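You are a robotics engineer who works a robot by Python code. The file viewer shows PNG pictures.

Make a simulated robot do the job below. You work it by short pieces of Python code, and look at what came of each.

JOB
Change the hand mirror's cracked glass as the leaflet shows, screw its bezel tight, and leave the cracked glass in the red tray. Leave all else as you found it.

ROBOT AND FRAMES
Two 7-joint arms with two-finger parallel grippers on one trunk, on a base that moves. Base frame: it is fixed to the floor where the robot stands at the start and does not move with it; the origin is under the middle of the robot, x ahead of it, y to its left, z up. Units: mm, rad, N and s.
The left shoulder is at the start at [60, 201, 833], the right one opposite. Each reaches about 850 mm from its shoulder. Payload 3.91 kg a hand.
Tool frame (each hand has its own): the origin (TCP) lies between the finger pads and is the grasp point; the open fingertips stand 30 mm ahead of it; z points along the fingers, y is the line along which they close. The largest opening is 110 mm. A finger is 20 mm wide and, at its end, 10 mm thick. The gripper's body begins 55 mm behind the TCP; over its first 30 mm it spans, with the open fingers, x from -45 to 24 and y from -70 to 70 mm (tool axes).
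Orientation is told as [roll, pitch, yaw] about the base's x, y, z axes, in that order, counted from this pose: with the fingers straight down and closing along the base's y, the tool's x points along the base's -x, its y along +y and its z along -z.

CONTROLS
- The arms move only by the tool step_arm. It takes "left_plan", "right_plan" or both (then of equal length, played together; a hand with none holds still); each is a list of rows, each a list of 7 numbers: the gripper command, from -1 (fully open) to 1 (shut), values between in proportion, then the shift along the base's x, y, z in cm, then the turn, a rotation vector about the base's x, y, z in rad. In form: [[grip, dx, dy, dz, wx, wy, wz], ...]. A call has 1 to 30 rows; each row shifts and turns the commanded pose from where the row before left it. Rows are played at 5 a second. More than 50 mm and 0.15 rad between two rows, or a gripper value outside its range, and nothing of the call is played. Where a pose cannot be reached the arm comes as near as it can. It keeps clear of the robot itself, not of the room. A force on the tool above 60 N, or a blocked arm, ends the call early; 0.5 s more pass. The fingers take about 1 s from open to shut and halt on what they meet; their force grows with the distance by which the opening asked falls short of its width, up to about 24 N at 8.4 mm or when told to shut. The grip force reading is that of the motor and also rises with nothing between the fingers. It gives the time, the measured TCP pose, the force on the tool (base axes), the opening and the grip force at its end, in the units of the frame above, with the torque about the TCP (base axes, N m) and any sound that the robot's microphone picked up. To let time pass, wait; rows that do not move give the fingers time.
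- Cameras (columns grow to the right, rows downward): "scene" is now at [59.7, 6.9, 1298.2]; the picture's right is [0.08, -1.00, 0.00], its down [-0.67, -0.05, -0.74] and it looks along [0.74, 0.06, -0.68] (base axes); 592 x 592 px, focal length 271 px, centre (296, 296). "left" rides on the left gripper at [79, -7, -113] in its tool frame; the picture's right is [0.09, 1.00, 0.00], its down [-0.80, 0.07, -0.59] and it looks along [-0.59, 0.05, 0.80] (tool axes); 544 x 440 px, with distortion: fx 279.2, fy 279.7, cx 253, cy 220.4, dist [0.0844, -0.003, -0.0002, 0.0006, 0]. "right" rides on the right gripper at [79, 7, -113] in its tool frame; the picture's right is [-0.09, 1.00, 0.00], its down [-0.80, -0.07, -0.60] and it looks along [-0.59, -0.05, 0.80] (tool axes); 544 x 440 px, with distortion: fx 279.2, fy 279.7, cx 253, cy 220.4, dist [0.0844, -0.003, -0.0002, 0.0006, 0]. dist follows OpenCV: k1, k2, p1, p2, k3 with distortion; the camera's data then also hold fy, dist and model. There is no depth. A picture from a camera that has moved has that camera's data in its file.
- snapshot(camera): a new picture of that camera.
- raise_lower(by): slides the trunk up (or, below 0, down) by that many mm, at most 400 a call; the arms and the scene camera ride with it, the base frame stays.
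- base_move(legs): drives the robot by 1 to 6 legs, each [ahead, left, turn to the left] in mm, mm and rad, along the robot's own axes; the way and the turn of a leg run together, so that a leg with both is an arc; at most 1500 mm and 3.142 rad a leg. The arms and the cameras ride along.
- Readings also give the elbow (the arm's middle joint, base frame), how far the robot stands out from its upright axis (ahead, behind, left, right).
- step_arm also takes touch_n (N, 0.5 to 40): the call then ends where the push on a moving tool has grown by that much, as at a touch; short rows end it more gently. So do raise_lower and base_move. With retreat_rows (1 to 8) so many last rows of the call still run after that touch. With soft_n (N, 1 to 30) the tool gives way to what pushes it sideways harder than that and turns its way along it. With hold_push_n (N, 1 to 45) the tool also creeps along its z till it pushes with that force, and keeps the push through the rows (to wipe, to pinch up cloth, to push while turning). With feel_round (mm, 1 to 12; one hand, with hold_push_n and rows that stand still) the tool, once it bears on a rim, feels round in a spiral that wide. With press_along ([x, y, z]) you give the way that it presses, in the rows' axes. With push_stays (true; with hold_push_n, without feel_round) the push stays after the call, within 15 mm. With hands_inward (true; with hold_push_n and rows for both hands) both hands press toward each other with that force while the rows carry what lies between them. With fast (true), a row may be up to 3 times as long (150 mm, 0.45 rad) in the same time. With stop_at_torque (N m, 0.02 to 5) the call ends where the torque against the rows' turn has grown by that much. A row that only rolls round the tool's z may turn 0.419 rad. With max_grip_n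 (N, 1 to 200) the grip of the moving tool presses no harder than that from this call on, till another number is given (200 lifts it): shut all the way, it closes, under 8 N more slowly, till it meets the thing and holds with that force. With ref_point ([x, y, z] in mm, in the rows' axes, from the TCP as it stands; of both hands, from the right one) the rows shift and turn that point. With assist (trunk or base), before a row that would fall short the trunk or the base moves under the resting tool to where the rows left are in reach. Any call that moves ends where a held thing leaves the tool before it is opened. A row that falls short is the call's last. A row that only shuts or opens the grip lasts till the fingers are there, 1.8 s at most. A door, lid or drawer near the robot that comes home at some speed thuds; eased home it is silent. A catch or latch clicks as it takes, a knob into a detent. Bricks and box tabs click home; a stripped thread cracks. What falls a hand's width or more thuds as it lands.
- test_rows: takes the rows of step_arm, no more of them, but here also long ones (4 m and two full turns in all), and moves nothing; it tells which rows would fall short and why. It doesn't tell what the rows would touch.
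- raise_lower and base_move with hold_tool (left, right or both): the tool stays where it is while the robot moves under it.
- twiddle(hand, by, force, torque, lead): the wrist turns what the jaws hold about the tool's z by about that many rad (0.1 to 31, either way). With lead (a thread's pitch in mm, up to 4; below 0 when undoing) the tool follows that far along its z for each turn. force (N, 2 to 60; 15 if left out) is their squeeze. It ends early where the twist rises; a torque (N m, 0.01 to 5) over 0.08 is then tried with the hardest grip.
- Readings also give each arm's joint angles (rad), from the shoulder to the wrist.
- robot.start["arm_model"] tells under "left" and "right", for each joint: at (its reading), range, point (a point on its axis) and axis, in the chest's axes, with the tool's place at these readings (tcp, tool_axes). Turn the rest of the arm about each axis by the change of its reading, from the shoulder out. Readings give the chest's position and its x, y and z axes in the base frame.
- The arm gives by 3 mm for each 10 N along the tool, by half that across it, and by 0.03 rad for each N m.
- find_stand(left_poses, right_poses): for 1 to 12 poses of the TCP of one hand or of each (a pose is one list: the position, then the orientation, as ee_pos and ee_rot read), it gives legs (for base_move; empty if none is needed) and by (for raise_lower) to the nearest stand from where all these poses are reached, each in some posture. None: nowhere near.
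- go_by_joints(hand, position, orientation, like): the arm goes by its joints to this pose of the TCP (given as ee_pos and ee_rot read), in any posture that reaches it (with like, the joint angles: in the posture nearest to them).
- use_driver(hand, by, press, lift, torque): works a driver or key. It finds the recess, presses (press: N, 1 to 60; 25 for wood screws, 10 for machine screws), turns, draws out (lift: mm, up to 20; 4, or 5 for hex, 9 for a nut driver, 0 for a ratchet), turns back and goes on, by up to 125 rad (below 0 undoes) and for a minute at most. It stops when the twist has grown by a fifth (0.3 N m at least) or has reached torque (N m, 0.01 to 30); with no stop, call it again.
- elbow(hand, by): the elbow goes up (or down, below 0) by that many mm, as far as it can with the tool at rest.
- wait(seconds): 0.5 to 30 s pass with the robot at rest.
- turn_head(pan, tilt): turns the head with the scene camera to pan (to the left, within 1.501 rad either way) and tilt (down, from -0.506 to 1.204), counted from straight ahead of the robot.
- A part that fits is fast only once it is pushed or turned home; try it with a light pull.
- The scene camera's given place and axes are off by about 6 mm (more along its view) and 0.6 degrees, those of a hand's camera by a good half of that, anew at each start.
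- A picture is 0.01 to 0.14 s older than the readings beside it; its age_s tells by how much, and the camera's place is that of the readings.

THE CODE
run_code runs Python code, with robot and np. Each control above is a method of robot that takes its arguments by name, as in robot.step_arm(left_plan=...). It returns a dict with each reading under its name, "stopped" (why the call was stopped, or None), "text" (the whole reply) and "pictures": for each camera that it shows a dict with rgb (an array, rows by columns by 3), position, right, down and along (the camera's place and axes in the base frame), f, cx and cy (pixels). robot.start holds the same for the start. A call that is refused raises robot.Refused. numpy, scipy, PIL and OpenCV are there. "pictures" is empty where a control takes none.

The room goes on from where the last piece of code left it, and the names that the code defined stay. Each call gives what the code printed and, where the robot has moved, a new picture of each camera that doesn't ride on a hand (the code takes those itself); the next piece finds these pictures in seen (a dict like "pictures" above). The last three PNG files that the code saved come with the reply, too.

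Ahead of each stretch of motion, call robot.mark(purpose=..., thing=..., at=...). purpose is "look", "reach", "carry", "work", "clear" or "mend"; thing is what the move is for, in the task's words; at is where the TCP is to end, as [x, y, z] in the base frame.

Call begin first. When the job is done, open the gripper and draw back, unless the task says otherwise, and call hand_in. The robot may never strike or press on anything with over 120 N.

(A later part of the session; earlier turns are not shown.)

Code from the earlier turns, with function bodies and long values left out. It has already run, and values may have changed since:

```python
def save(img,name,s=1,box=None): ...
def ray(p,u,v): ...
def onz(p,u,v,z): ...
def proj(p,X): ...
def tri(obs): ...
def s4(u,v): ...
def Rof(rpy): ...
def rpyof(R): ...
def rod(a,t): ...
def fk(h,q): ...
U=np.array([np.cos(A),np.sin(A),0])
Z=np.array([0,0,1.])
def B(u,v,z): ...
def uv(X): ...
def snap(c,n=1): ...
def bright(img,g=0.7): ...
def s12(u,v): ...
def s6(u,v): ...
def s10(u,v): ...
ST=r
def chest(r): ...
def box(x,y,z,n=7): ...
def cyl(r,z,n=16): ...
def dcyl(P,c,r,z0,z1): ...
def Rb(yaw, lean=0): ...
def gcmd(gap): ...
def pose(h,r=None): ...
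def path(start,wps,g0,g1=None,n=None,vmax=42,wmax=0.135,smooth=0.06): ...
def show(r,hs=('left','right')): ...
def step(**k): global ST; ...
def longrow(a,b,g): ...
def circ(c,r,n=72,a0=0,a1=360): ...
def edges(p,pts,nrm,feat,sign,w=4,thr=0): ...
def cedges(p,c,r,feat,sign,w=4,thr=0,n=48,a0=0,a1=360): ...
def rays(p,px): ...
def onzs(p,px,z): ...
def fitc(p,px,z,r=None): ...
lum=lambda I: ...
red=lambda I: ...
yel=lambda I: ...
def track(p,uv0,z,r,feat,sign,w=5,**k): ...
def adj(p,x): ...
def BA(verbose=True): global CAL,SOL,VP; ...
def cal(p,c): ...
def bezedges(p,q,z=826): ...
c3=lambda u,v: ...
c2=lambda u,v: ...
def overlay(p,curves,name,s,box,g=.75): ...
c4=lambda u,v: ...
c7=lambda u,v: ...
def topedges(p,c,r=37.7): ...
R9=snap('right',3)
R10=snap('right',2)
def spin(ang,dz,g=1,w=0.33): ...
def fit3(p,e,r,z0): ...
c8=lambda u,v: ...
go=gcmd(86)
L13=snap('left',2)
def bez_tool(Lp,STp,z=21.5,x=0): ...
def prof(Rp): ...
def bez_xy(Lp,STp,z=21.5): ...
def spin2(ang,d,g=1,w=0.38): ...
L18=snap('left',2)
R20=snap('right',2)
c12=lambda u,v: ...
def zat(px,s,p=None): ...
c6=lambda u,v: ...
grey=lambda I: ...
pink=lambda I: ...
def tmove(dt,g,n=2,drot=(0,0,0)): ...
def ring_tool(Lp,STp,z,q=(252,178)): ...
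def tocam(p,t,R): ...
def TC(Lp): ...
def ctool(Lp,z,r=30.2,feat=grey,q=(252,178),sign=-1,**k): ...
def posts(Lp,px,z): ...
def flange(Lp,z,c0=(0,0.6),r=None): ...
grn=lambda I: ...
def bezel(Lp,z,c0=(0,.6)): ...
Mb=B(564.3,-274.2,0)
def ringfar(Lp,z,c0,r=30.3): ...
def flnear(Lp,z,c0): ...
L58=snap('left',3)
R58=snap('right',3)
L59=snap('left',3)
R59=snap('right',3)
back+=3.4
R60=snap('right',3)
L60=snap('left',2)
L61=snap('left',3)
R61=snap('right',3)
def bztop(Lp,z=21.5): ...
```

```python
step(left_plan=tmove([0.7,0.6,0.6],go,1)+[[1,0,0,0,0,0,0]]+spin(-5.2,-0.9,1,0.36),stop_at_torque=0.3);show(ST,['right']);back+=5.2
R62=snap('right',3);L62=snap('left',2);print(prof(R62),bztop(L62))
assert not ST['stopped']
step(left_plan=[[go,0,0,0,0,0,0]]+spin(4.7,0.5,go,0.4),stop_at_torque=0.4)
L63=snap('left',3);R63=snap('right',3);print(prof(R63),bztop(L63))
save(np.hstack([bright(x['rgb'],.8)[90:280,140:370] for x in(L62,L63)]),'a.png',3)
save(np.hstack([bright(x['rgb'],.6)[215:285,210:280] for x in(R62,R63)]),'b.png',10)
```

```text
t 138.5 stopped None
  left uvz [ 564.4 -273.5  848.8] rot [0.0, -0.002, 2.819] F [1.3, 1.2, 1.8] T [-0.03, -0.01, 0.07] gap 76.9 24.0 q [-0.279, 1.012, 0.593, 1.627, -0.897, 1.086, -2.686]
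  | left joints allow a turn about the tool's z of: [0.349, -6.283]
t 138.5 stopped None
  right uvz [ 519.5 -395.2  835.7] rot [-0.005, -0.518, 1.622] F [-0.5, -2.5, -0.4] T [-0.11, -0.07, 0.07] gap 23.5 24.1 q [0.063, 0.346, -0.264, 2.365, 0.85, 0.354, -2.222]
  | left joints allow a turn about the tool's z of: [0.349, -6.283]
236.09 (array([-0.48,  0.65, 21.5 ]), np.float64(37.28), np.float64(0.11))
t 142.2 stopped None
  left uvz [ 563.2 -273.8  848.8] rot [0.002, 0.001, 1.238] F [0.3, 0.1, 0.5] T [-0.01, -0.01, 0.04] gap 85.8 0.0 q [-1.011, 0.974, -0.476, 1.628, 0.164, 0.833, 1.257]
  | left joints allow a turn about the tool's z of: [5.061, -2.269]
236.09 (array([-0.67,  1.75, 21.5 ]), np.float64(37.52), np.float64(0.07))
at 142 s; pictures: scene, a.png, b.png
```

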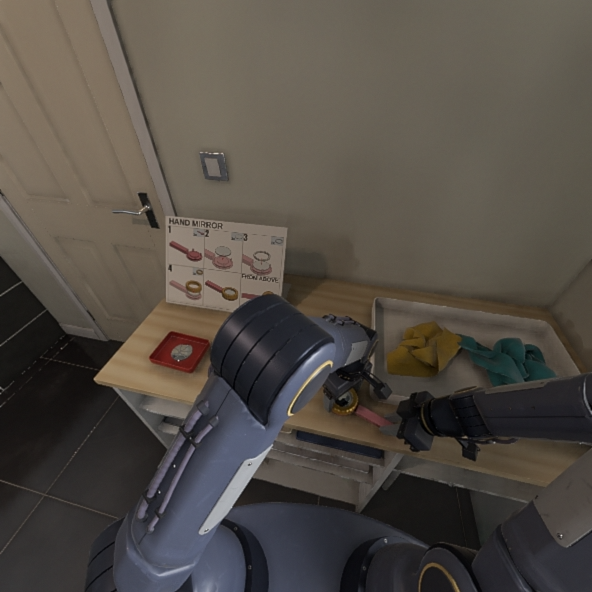

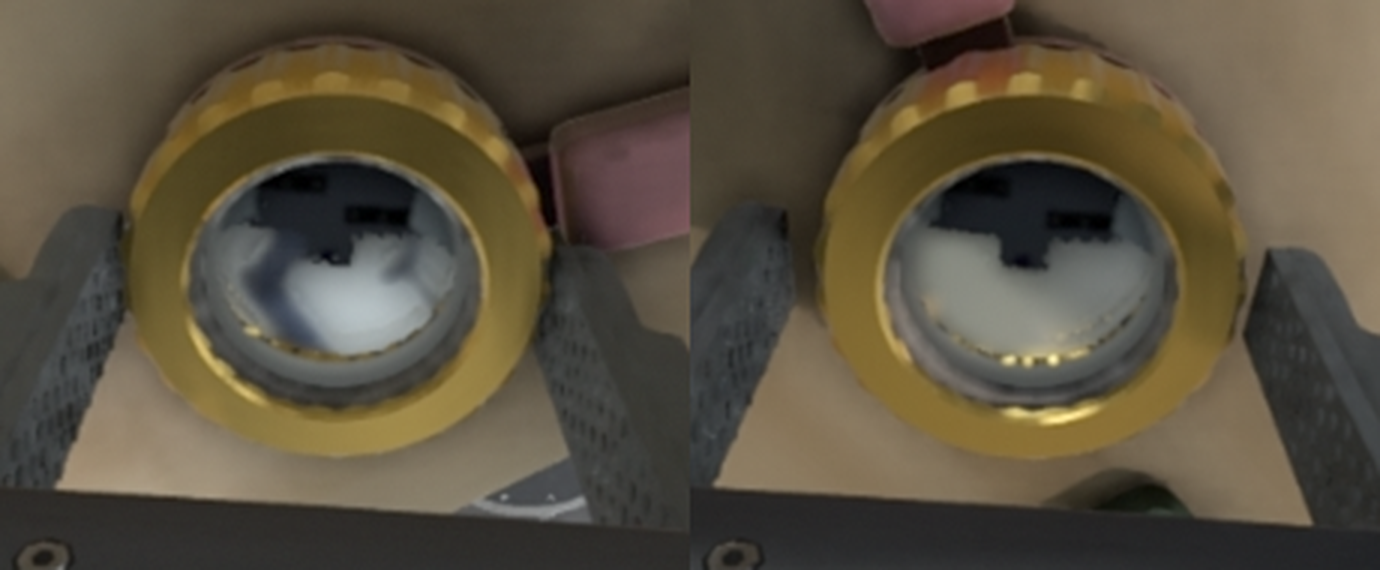

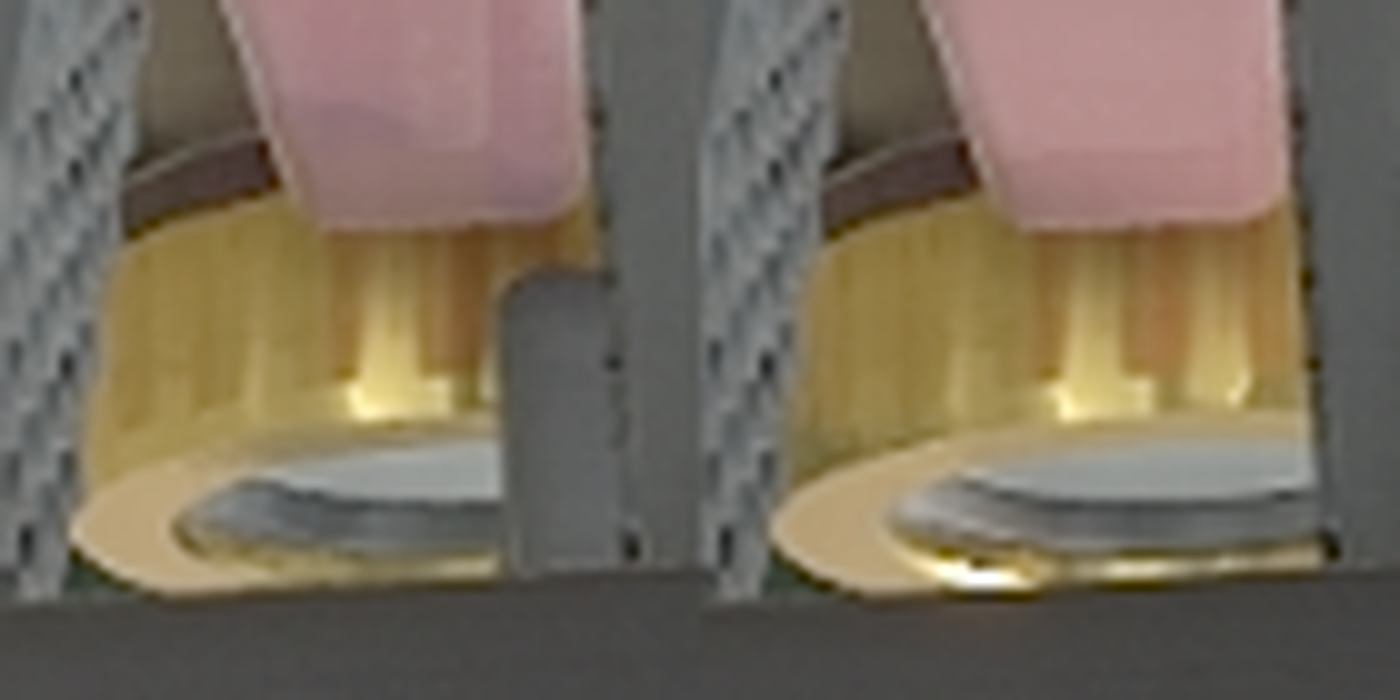

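```python
step(left_plan=tmove([0.1,1.1,0],go,1)+[[1,0,0,0,0,0,0]]+spin(-2.4,-0.4,1,0.3),stop_at_torque=0.25)
R64=snap('right',3);print(prof(R64))
if not ST['stopped']:
    step(left_plan=[[1,0,0,-0.0016,0,0,-0.1]]*21,stop_at_torque=0.3)
show(ST,['right'])
L65=snap('left',3);R65=snap('right',3);print(prof(R65),bztop(L65))
save(np.hstack([bright(x['rgb'],.8)[90:280,140:370] for x in(L13,L65)]),'a.png',3)
save(np.hstack([bright(x['rgb'],.6)[215:285,210:280] for x in(R9,R65)]),'b.png',10)
```

```text
t 145.3 stopped None
  left uvz [ 564.3 -271.7  847.4] rot [-0.001, 0.002, -1.167] F [0.6, 2.2, 1.8] T [0.11, 0.06, 0.08] gap 76.5 24.1 q [-0.599, 0.911, 0.117, 1.632, -0.475, 0.892, -0.67]
  | left joints allow a turn about the tool's z of: [2.793, -4.712]
235.56
t 149.1 stopped stopped in row 15 (left hand): the torque grew by the amount asked; the commanded pose is now the measured one
  left uvz [ 562.5 -272.3  846.7] rot [-0.003, 0.002, -2.549] F [-1.7, 0.7, 0.2] T [-0.02, -0.03, -0.33] gap 75.9 22.3 q [-0.393, 0.956, 0.421, 1.634, -0.754, 1.0, -1.854]
  | left joints allow a turn about the tool's z of: [1.396, -6.109]
  | stopped in row 15 (left hand): the torque grew by the amount asked; the commanded pose is now the measured one
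t 149.1 stopped stopped in row 15 (left hand): the torque grew by the amount asked; the commanded pose is now the measured one
  right uvz [ 519.6 -395.9  836.1] rot [-0.005, -0.518, 1.621] F [1.7, -0.6, -0.1] T [-0.05, 0.02, 0.17] gap 23.5 23.6 q [0.056, 0.344, -0.267, 2.363, 0.845, 0.358, -2.21]
  | left joints allow a turn about the tool's z of: [1.396, -6.109]
  | stopped in row 15 (left hand): the torque grew by the amount asked; the commanded pose is now the measured one
Traceback (most recent call last):
  File "code63", line 7, in <module>
    L65=snap('left',3);R65=snap('right',3);print(prof(R65),bztop(L65))
                                                 ~~~~^^^^^
  File "code26", line 8, in prof
    i=np.where(g<h)[0][-1];return round(222+i+(h-g[i])/(g[i+1]-g[i]),2)
                                                        ~^^^^^
IndexError: index 28 is out of bounds for axis 0 with size 28
at 149 s; pictures: scene
```

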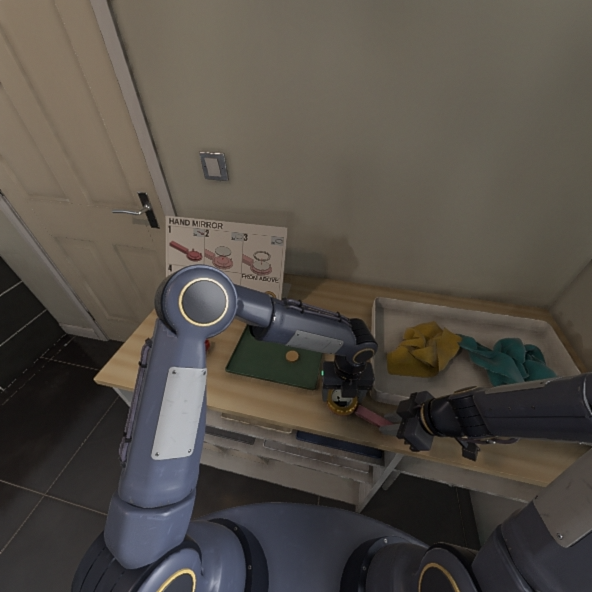

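```python
def prof(Rp):
    I=Rp['rgb'];g=I[228:241,226:234,1].mean(1)-I[228:241,226:234,2].mean(1);h=(g.min()+np.median(g[-3:]))/2
    i=np.where(g[:-1]<h)[0][-1];return round(228+i+(h-g[i])/(g[i+1]-g[i]),2)
print([prof(x) for x in(R9,R10,R64,R65)],bztop(L65),bztop(L63))
save(np.hstack([bright(x['rgb'],.8)[90:280,140:370] for x in(L63,L65)]),'a.png',3)
save(np.hstack([bright(x['rgb'],.6)[215:285,210:280] for x in(R9,R65)]),'b.png',10)
```

```text
[np.float64(235.3), np.float64(235.37), np.float64(235.44), np.float64(235.19)] (array([ 1.6,  0.8, 21.5]), np.float64(37.42), np.float64(0.19)) (array([-0.67,  1.75, 21.5 ]), np.float64(37.52), np.float64(0.07))
at 149 s; pictures: a.png, b.png
```

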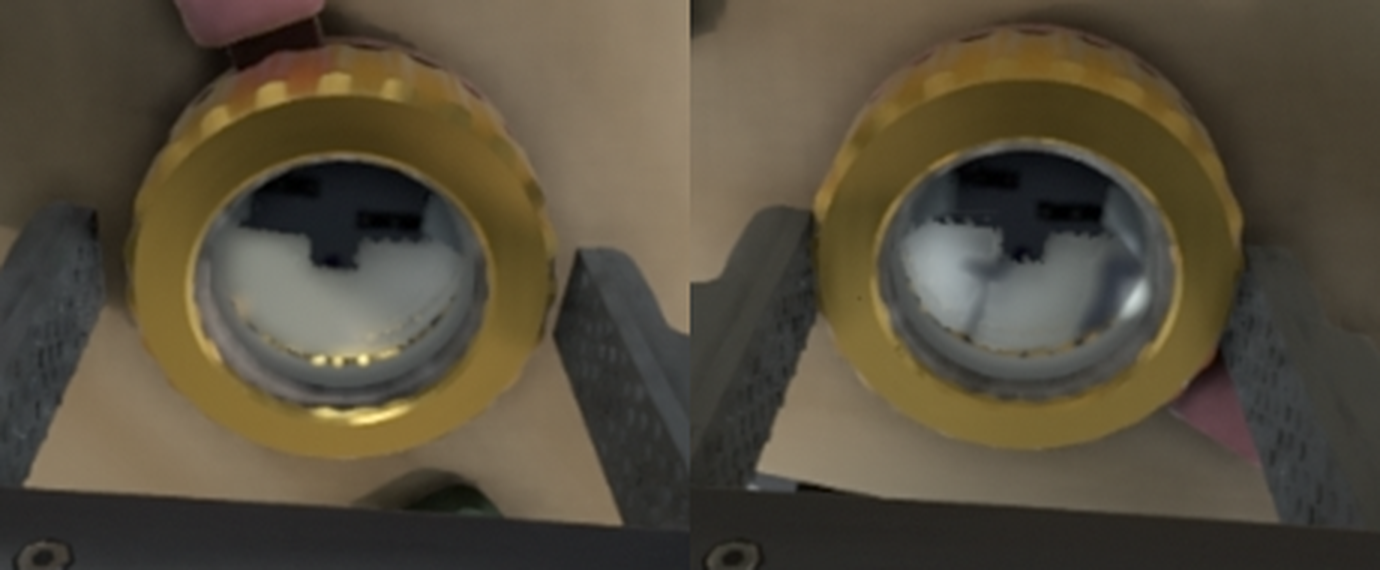

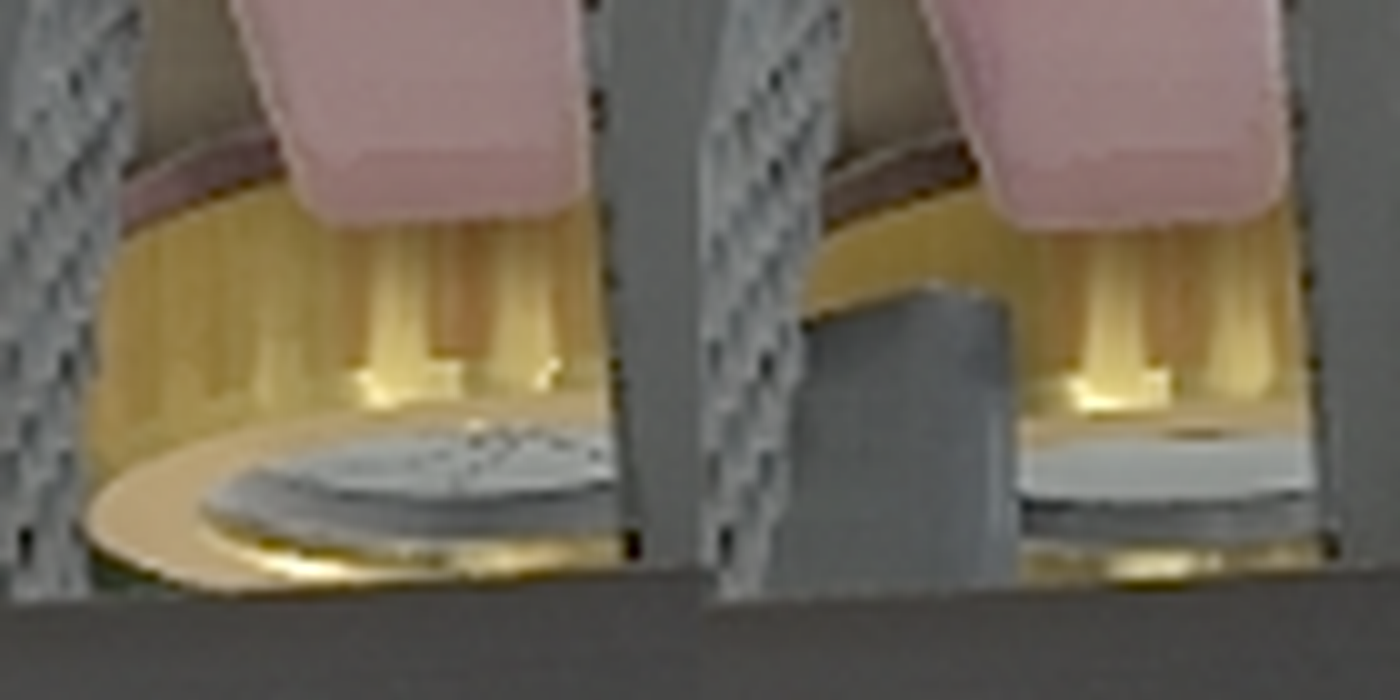

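```python
step(left_plan=[[1,0,0,0,0,0,-0.012]]*4+[[1,0,0,0,0,0,0]]*2,stop_at_torque=1.15);show(ST,['right'])
L66=snap('left',3);R66=snap('right',3);print(prof(R66),bztop(L66))
save(np.hstack([bright(x['rgb'],.8)[90:280,140:370] for x in(L65,L66)]),'a.png',3)
save(np.hstack([bright(x['rgb'],.6)[215:285,210:280] for x in(R65,R66)]),'b.png',10)
```

```text
t 150.4 stopped None
  left uvz [ 563.6 -272.4  847.5] rot [-0.007, 0.0, -2.569] F [1.2, -0.2, -0.4] T [-0.04, -0.04, 0.36] gap 75.9 21.9 q [-0.389, 0.96, 0.426, 1.628, -0.756, 1.005, -1.874]
  | left joints allow a turn about the tool's z of: [1.222, -6.109]
t 150.4 stopped None
  right uvz [ 518.7 -394.1  836. ] rot [-0.003, -0.516, 1.606] F [-1.7, 1.1, -0.3] T [0.01, 0.04, -0.22] gap 23.5 24.2 q [0.056, 0.342, -0.264, 2.368, 0.855, 0.349, -2.206]
  | left joints allow a turn about the tool's z of: [1.222, -6.109]
235.15 (array([ 1.58,  0.74, 21.5 ]), np.float64(37.44), np.float64(0.18))
at 150 s; pictures: scene, a.png, b.png
```

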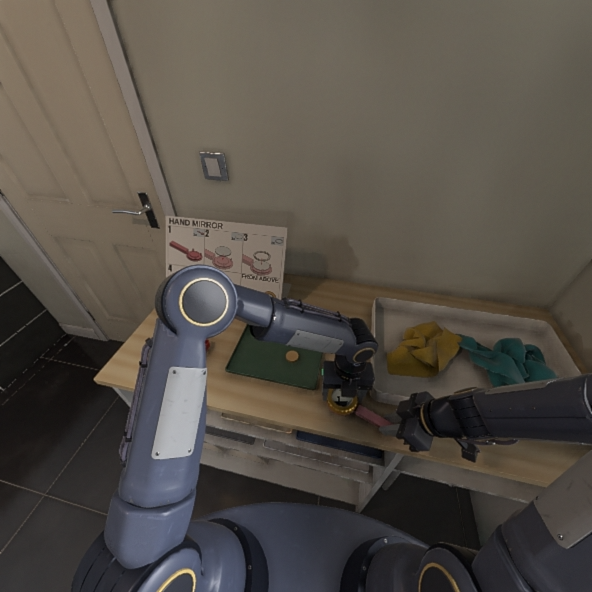

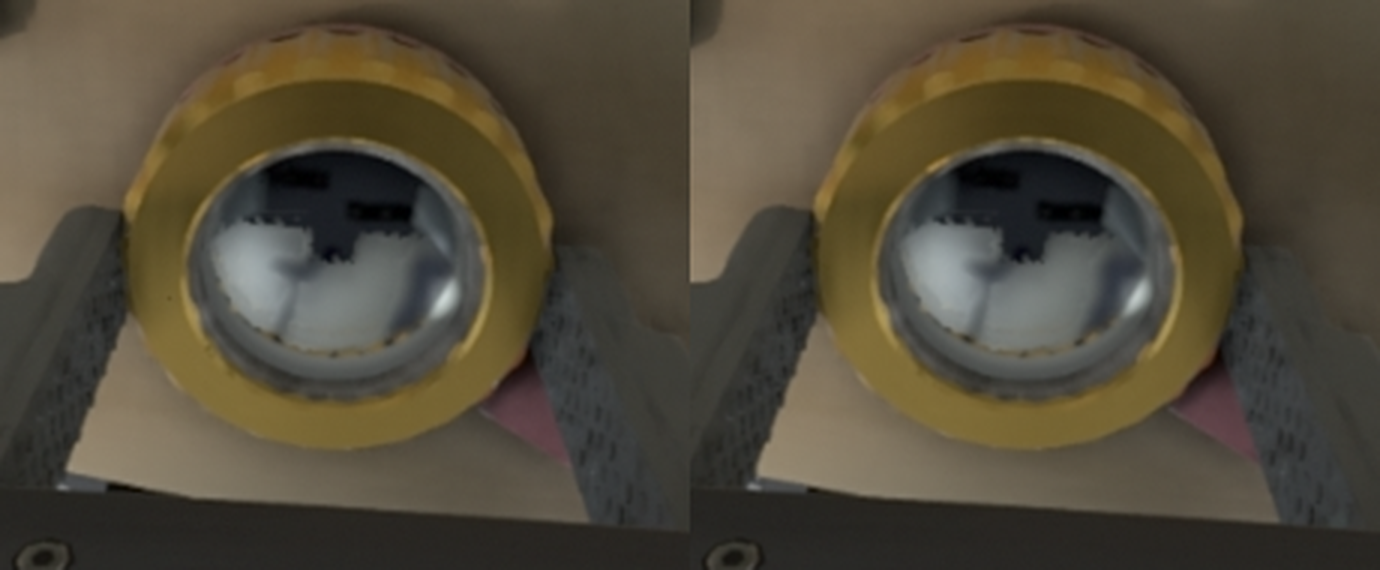

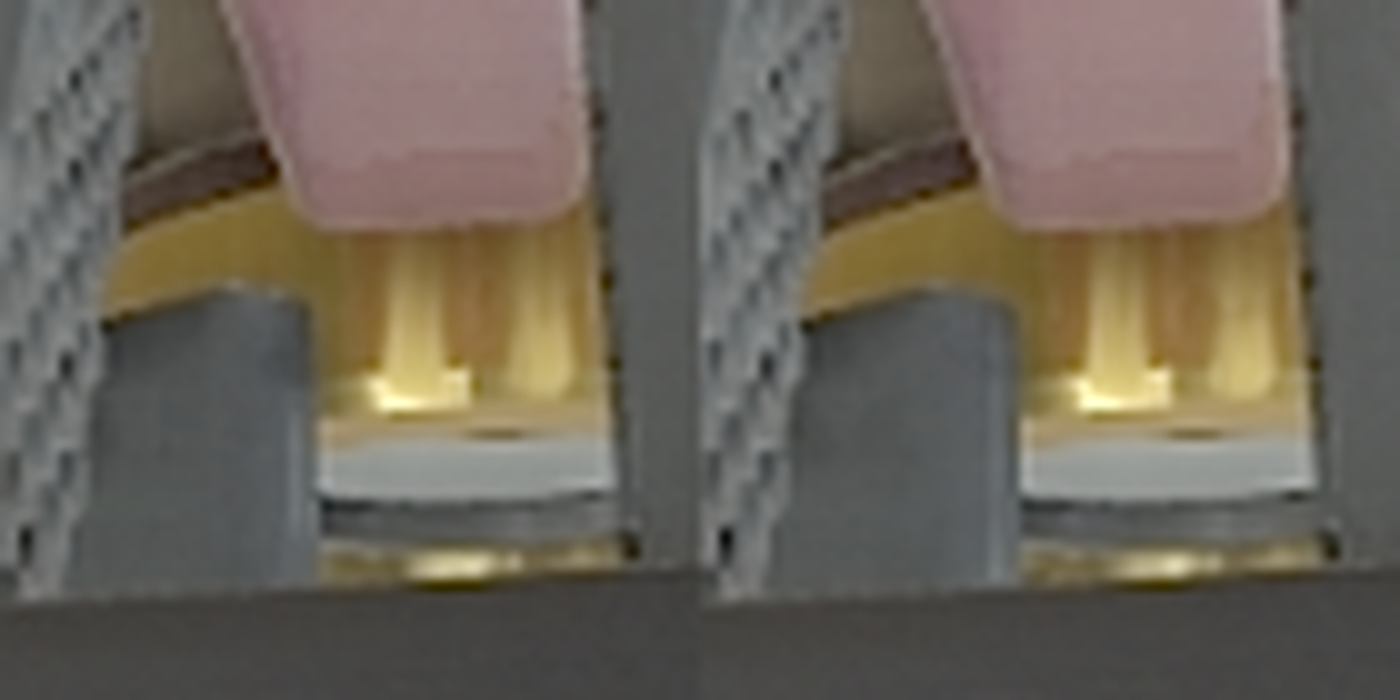

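```python
step(left_plan=[[1,0,0,0,0,0,-0.011]]*3+[[1,0,0,0,0,0,0]]*2,stop_at_torque=0.65);show(ST,['right'])
L67=snap('left',3);R67=snap('right',3);print(prof(R67),bztop(L67))
save(np.hstack([bright(x['rgb'],.8)[90:280,140:370] for x in(L66,L67)]),'a.png',3)
save(np.hstack([bright(x['rgb'],.6)[215:285,210:280] for x in(R66,R67)]),'b.png',10)
```

```text
t 151.5 stopped None
  left uvz [ 563.4 -272.5  847.3] rot [-0.004, 0.002, -2.604] F [2.3, 0.1, 1.3] T [-0.03, -0.07, 0.45] gap 75.9 22.2 q [-0.384, 0.962, 0.433, 1.63, -0.763, 1.005, -1.902]
  | left joints allow a turn about the tool's z of: [1.222, -6.283]
t 151.5 stopped None
  right uvz [ 518.7 -394.3  835.9] rot [-0.004, -0.518, 1.608] F [-1.7, -0.3, -0.9] T [-0.02, -0.03, -0.18] gap 23.5 23.7 q [0.058, 0.342, -0.264, 2.368, 0.855, 0.347, -2.21]
  | left joints allow a turn about the tool's z of: [1.222, -6.283]
235.12 (array([ 1.56,  0.71, 21.5 ]), np.float64(37.45), np.float64(0.16))
at 152 s; pictures: scene, a.png, b.png
```

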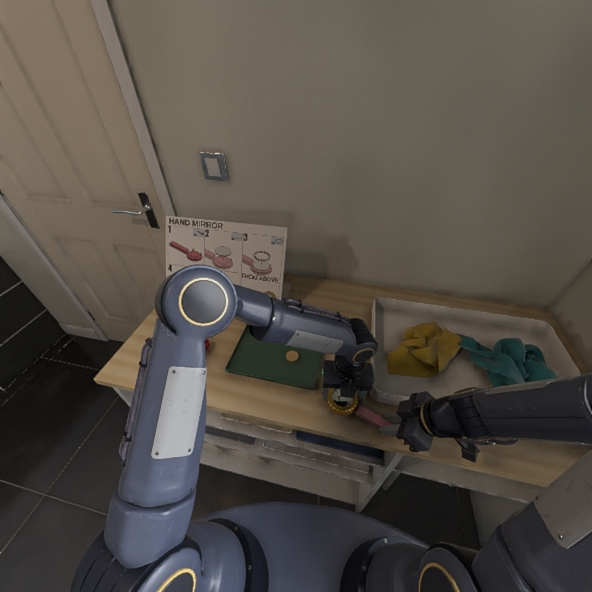

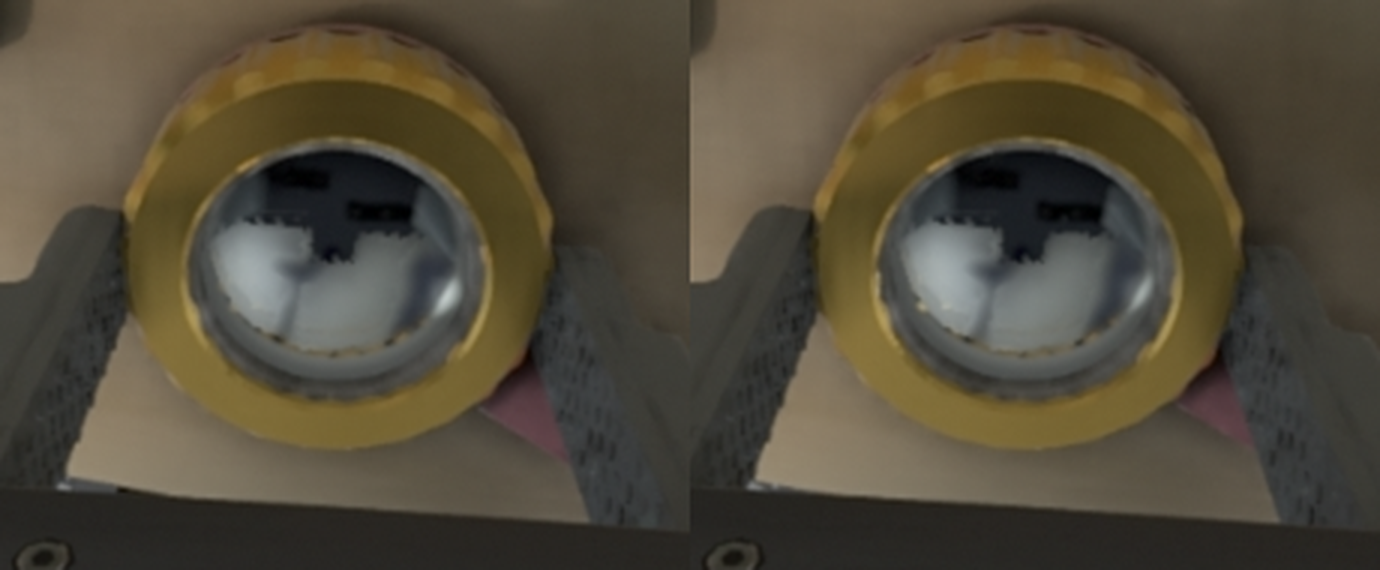

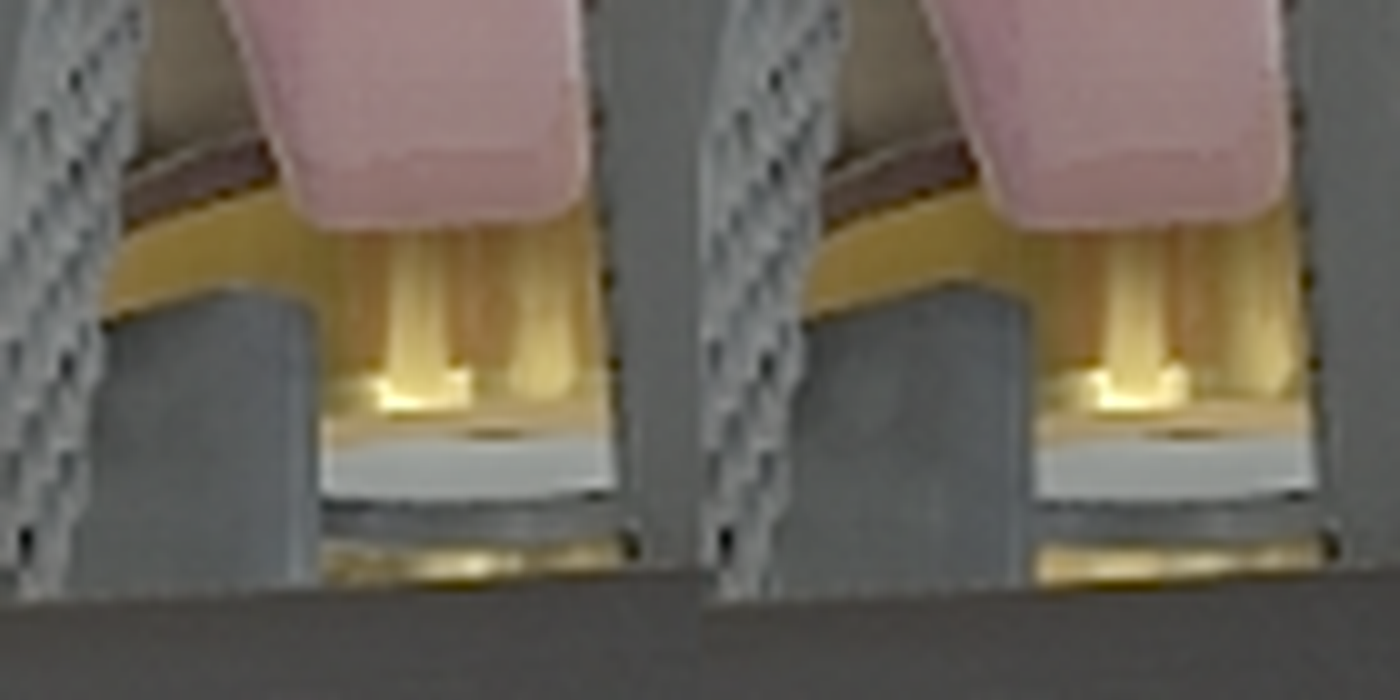

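```python
step(left_plan=[[1,0,0,0,0,0,-0.016]]*5+[[1,0,0,0,0,0,0]]*2,stop_at_torque=0.4);show(ST,['right'])
L68=snap('left',3);R68=snap('right',3);print(prof(R68),bztop(L68))
save(np.hstack([bright(x['rgb'],.8)[90:280,140:370] for x in(L67,L68)]),'a.png',3)
save(np.hstack([bright(x['rgb'],.6)[215:285,210:280] for x in(R67,R68)]),'b.png',10)
```

```text
t 153.0 stopped None
  left uvz [ 563.5 -272.3  847.2] rot [-0.004, 0.001, -2.684] F [1.4, -0.8, 2.5] T [-0.03, -0.02, 0.49] gap 75.9 22.2 q [-0.374, 0.965, 0.449, 1.632, -0.778, 1.012, -1.977]
  | left joints allow a turn about the tool's z of: [1.222, -6.283]
t 153.0 stopped None
  right uvz [ 518.7 -394.2  835.9] rot [-0.004, -0.518, 1.608] F [-2.6, 1.1, 0.2] T [-0.05, -0.04, -0.2] gap 23.5 23.9 q [0.058, 0.342, -0.264, 2.368, 0.857, 0.347, -2.21]
  | left joints allow a turn about the tool's z of: [1.222, -6.283]
235.1 (array([ 1.58,  0.67, 21.5 ]), np.float64(37.45), np.float64(0.12))
at 153 s; pictures: scene, a.png, b.png
```

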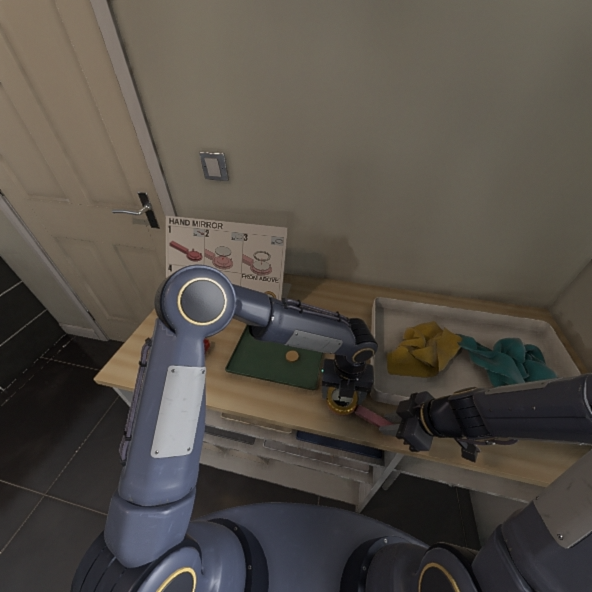

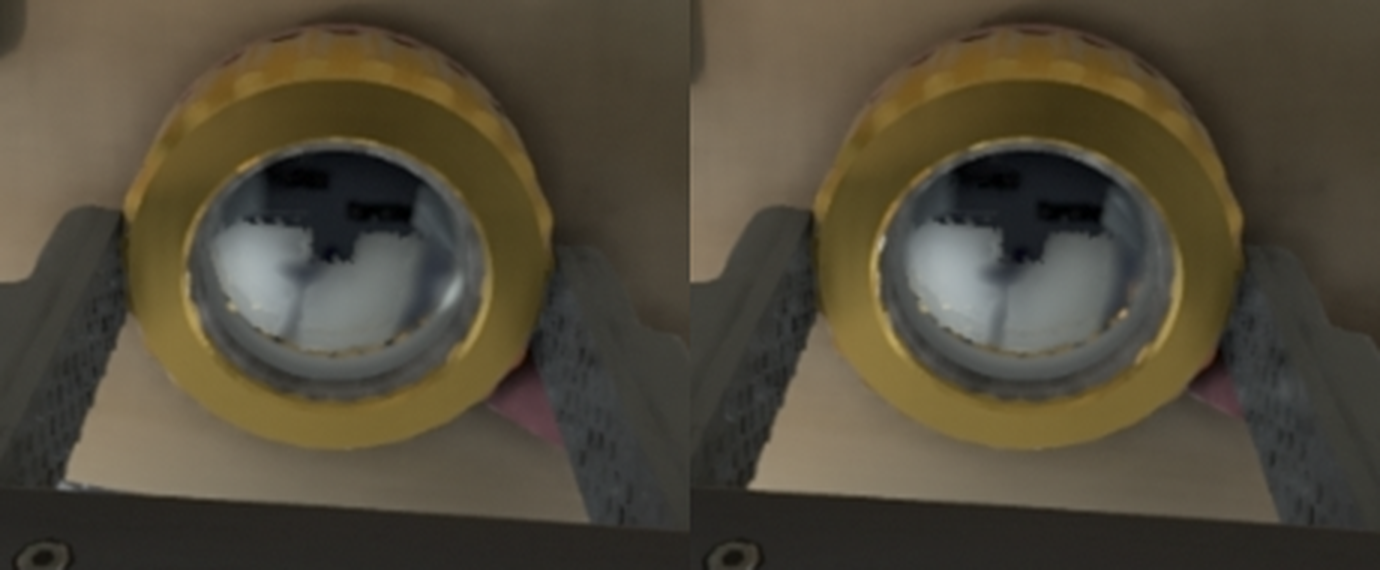

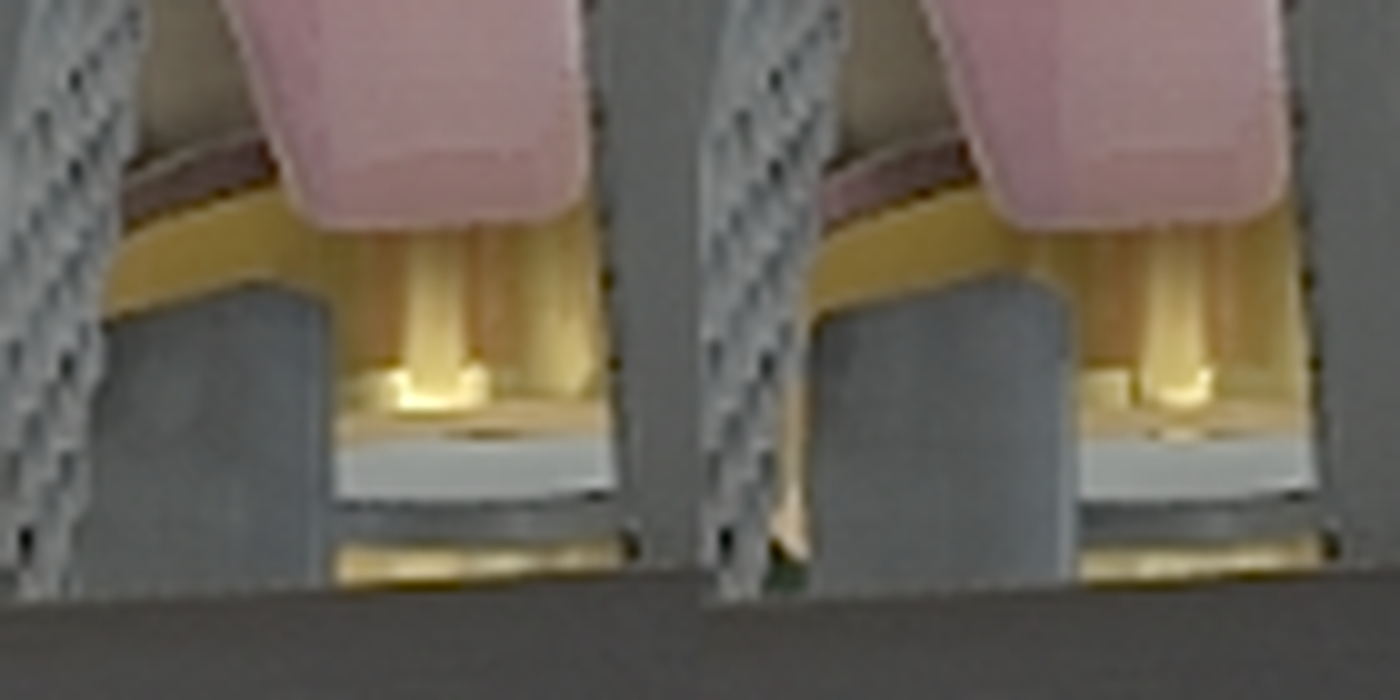

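```python
step(left_plan=[[1,0,0,0,0,0,-0.04]]*7+[[1,0,0,0,0,0,0]]*2,stop_at_torque=0.3);show(ST,['right'])
L69=snap('left',3);R69=snap('right',3);print(prof(R69),bztop(L69))
save(np.hstack([bright(x['rgb'],.8)[90:280,140:370] for x in(L68,L69)]),'a.png',3)
save(np.hstack([bright(x['rgb'],.6)[215:285,210:280] for x in(R68,R69)]),'b.png',10)
```

```text
t 154.3 stopped stopped in row 5 (left hand): the torque grew by the amount asked; the commanded pose is now the measured one
  left uvz [ 562.5 -272.4  847.5] rot [-0.002, -0.002, -2.785] F [-0.3, -0.2, 0.1] T [-0.03, 0.06, -0.21] gap 75.9 22.2 q [-0.36, 0.97, 0.469, 1.632, -0.792, 1.021, -2.068]
  | left joints allow a turn about the tool's z of: [1.047, -6.283]
  | stopped in row 5 (left hand): the torque grew by the amount asked; the commanded pose is now the measured one
t 154.3 stopped stopped in row 5 (left hand): the torque grew by the amount asked; the commanded pose is now the measured one
  right uvz [ 518.6 -393.7  836.2] rot [-0.001, -0.516, 1.606] F [-0.1, 0.1, -0.2] T [-0.01, 0.04, 0.08] gap 23.5 23.9 q [0.054, 0.34, -0.264, 2.37, 0.857, 0.347, -2.203]
  | left joints allow a turn about the tool's z of: [1.047, -6.283]
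  | stopped in row 5 (left hand): the torque grew by the amount asked; the commanded pose is now the measured one
234.78 (array([ 3.13,  0.54, 21.5 ]), np.float64(37.31), np.float64(0.1))
at 154 s; pictures: scene, a.png, b.png
```

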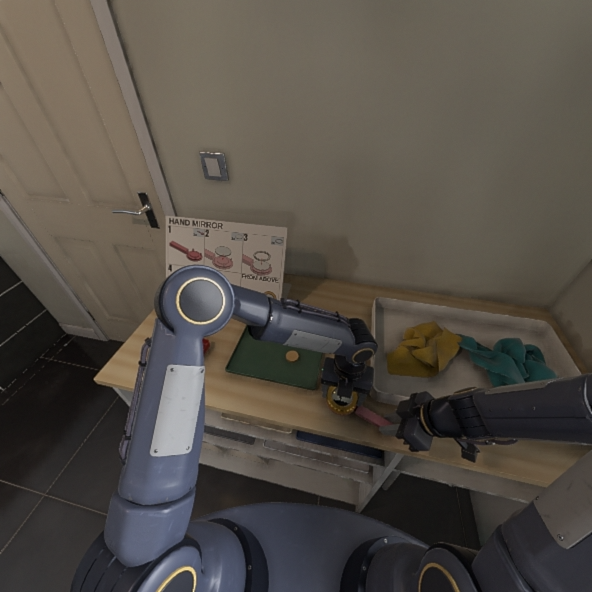

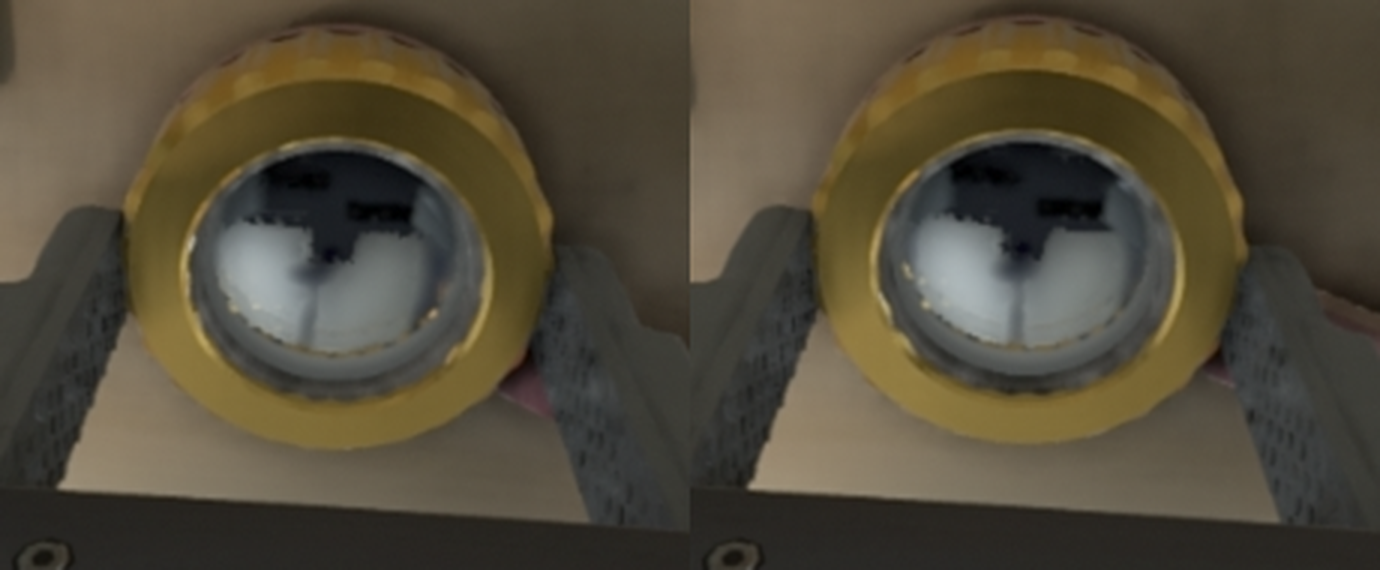

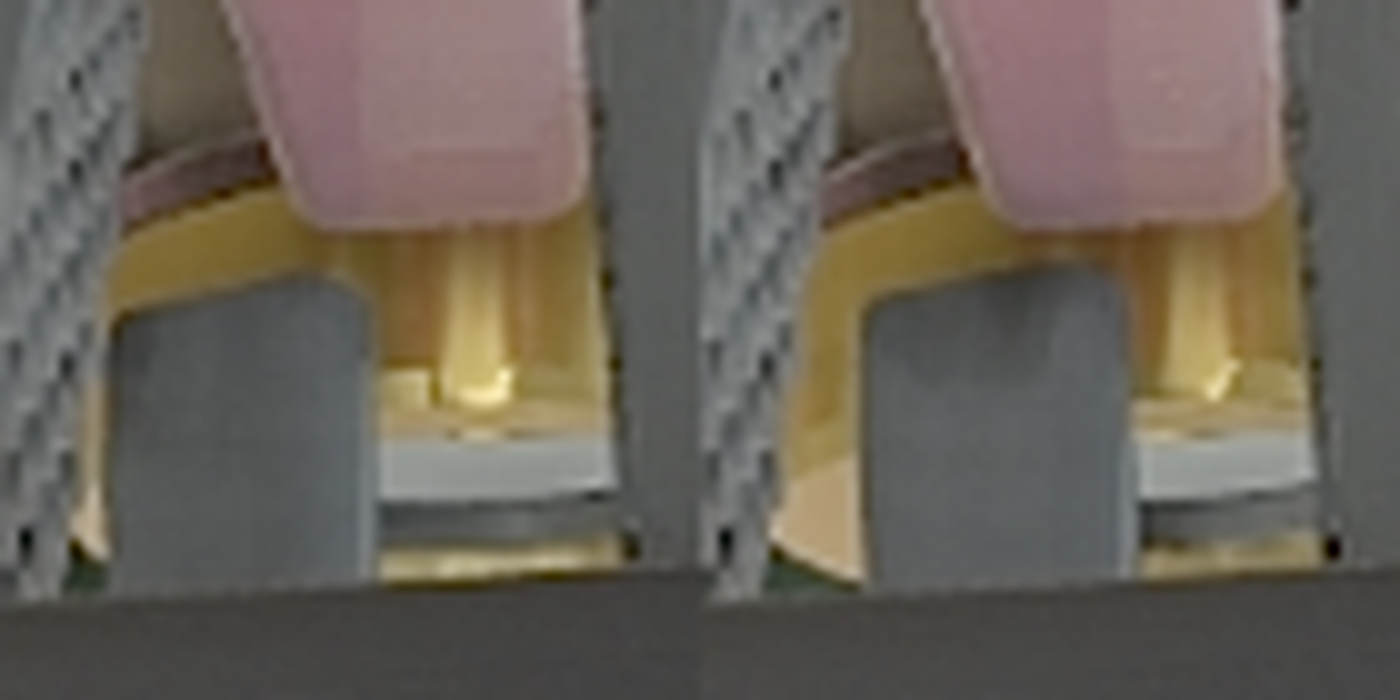

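```python
tr,Rr_=pose('right');endR=tr-170*Rr_[:,2]+20*Z
robot.mark(purpose='clear',thing="hand mirror's handle",at=endR.round(0).tolist())
step(right_plan=[[gcmd(46),0,0,0,0,0,0]])
rows=path(pose('right'),[(endR,Rr_)],gcmd(46))
for r_ in rows[3:]: r_[0]=-1
step(right_plan=rows)
t,R=pose('left');z1=t[2]
Rh=rod(Z,np.radians(110))@Rof([0,0,ST['left_ee_rot'][2]]);Hc=B(720.8,-261.4,0)-4*Rh[:,0]
Rh=rod(Z,np.radians(110))@R
robot.mark(purpose='carry',thing='hand mirror',at=(Hc+z1*Z).round(0).tolist())
step(left_plan=[[1,0,0,.5,0,0,0],[1,0,0,1.2,0,0,0],[1,0,0,1.3,0,0,0.02]])
L70=snap('left',3);R70=snap('right',2);print(bztop(L70))
save(np.hstack([bright(x['rgb'],.8)[90:280,140:440] for x in(L69,L70)]),'a.png',2)
save(bright(R70['rgb'],.8),'b.png',5,(170,90,350,270))
```

```text
t 155.0 stopped None
  right uvz [ 518.4 -393.4  836.2] rot [0.001, -0.516, 1.606] F [-0.3, -0.5, -0.3] T [0.02, 0.0, 0.02] gap 46.8 0.1 q [0.054, 0.342, -0.264, 2.37, 0.855, 0.349, -2.201]
  | right joints allow a turn about the tool's z of: [5.585, -2.793]
t 156.9 stopped None
  right uvz [ 487.9 -474.1 1003. ] rot [-0.005, -0.521, 1.6] F [-0.4, 0.8, 0.1] T [-0.01, 0.03, 0.01] gap 110.1 0.1 q [-0.113, -0.286, -0.414, 2.178, 0.073, 1.018, -1.435]
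  | right joints allow a turn about the tool's z of: [4.712, -2.967]
t 157.9 stopped None
  left uvz [ 562.6 -273.6  877.5] rot [-0.004, -0.002, -2.756] F [0.8, 0.0, -2.2] T [0.03, -0.02, 0.0] gap 75.9 21.1 q [-0.368, 0.922, 0.492, 1.611, -0.752, 1.086, -2.065]
  | left joints allow a turn about the tool's z of: [1.047, -6.283]
(array([ 3.12,  0.56, 21.5 ]), np.float64(37.32), np.float64(0.08))
at 158 s; pictures: scene, a.png, b.png
```

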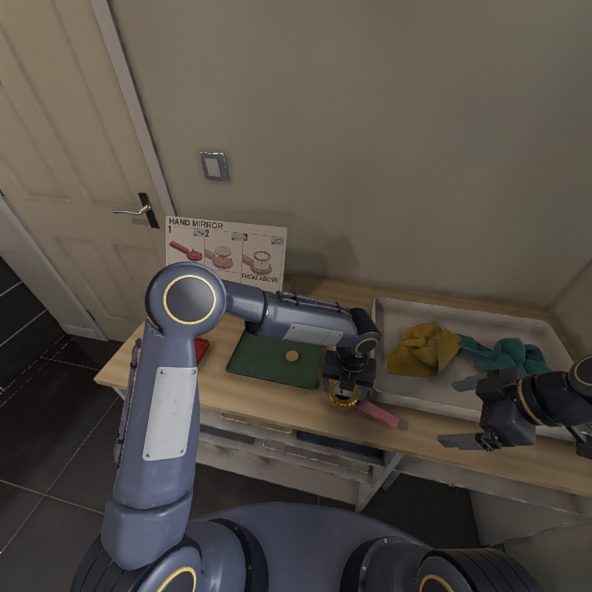

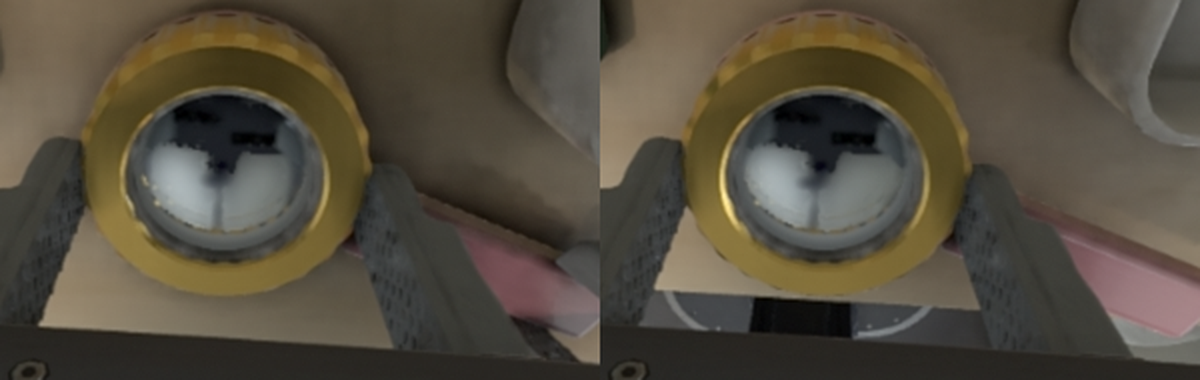

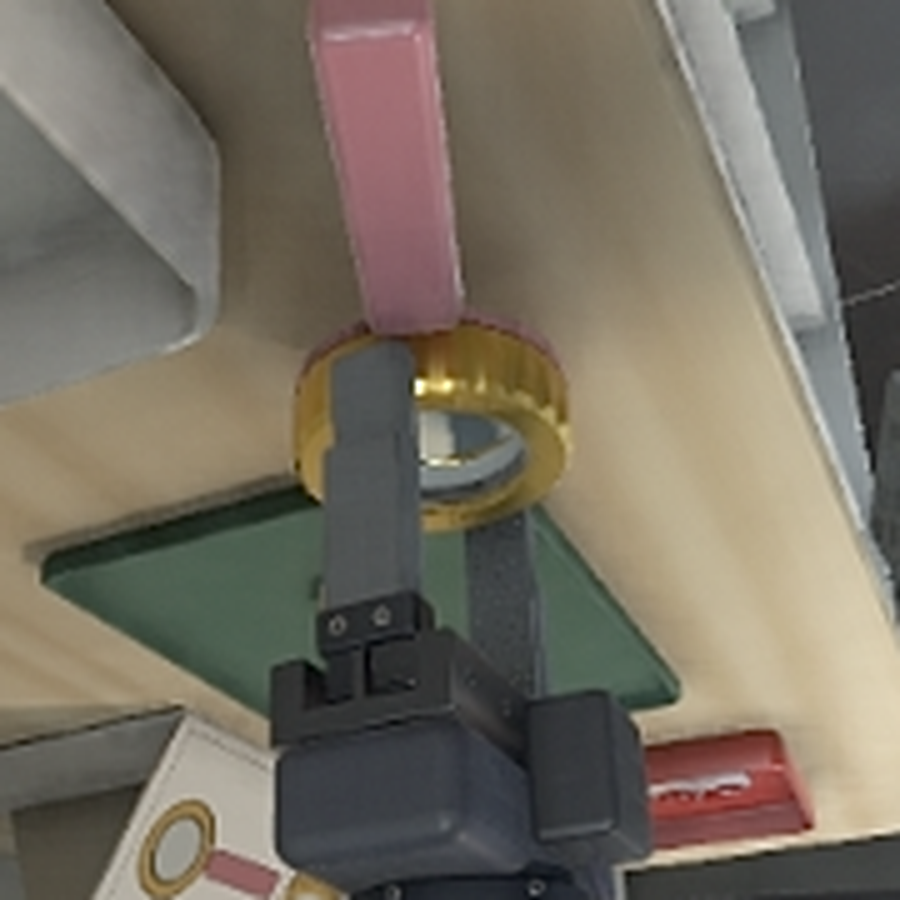

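```python
t,R=pose('left');Rz=lambda a:rod(Z,np.radians(a))@Rh
step(left_plan=path((t,R),[(B(562,-272,z1+74),Rz(-102)),(B(630,-266,z1+80),Rz(-38)),(Hc-5*U+(z1+70)*Z,Rz(-4)),(Hc+(z1+10)*Z,Rh)],1,smooth=0.03))
assert not ST['stopped']
step(left_plan=[[1,0,0,-.2,0,0,0]]*7,touch_n=2.5)
L71=snap('left',3)
save(bright(L71['rgb'],.8),'a.png',2)
```

```text
t 161.8 stopped None
  left uvz [ 723.8 -263.6  859.4] rot [0.002, 0.007, -0.856] F [0.1, 1.1, -2.5] T [-0.01, 0.05, 0.03] gap 75.9 21.8 q [-0.492, 1.22, 0.101, 0.888, -0.422, 1.251, -0.681]
  | left joints allow a turn about the tool's z of: [2.443, -4.014]
t 163.7 stopped stopped in row 7 (left hand): the force on the tool changed by as much as was asked; the commanded pose now lies on the row's line, as far along as the tool got
  left uvz [ 722.8 -265.4  847.6] rot [0.002, 0.005, -0.857] F [0.7, 0.7, -0.9] T [-0.06, 0.04, 0.0] gap 75.9 22.1 q [-0.489, 1.234, 0.098, 0.902, -0.424, 1.225, -0.675]
  | left joints allow a turn about the tool's z of: [2.443, -4.014]
  | stopped in row 7 (left hand): the force on the tool changed by as much as was asked; the commanded pose now lies on the row's line, as far along as the tool got
at 164 s; pictures: scene, a.png
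```

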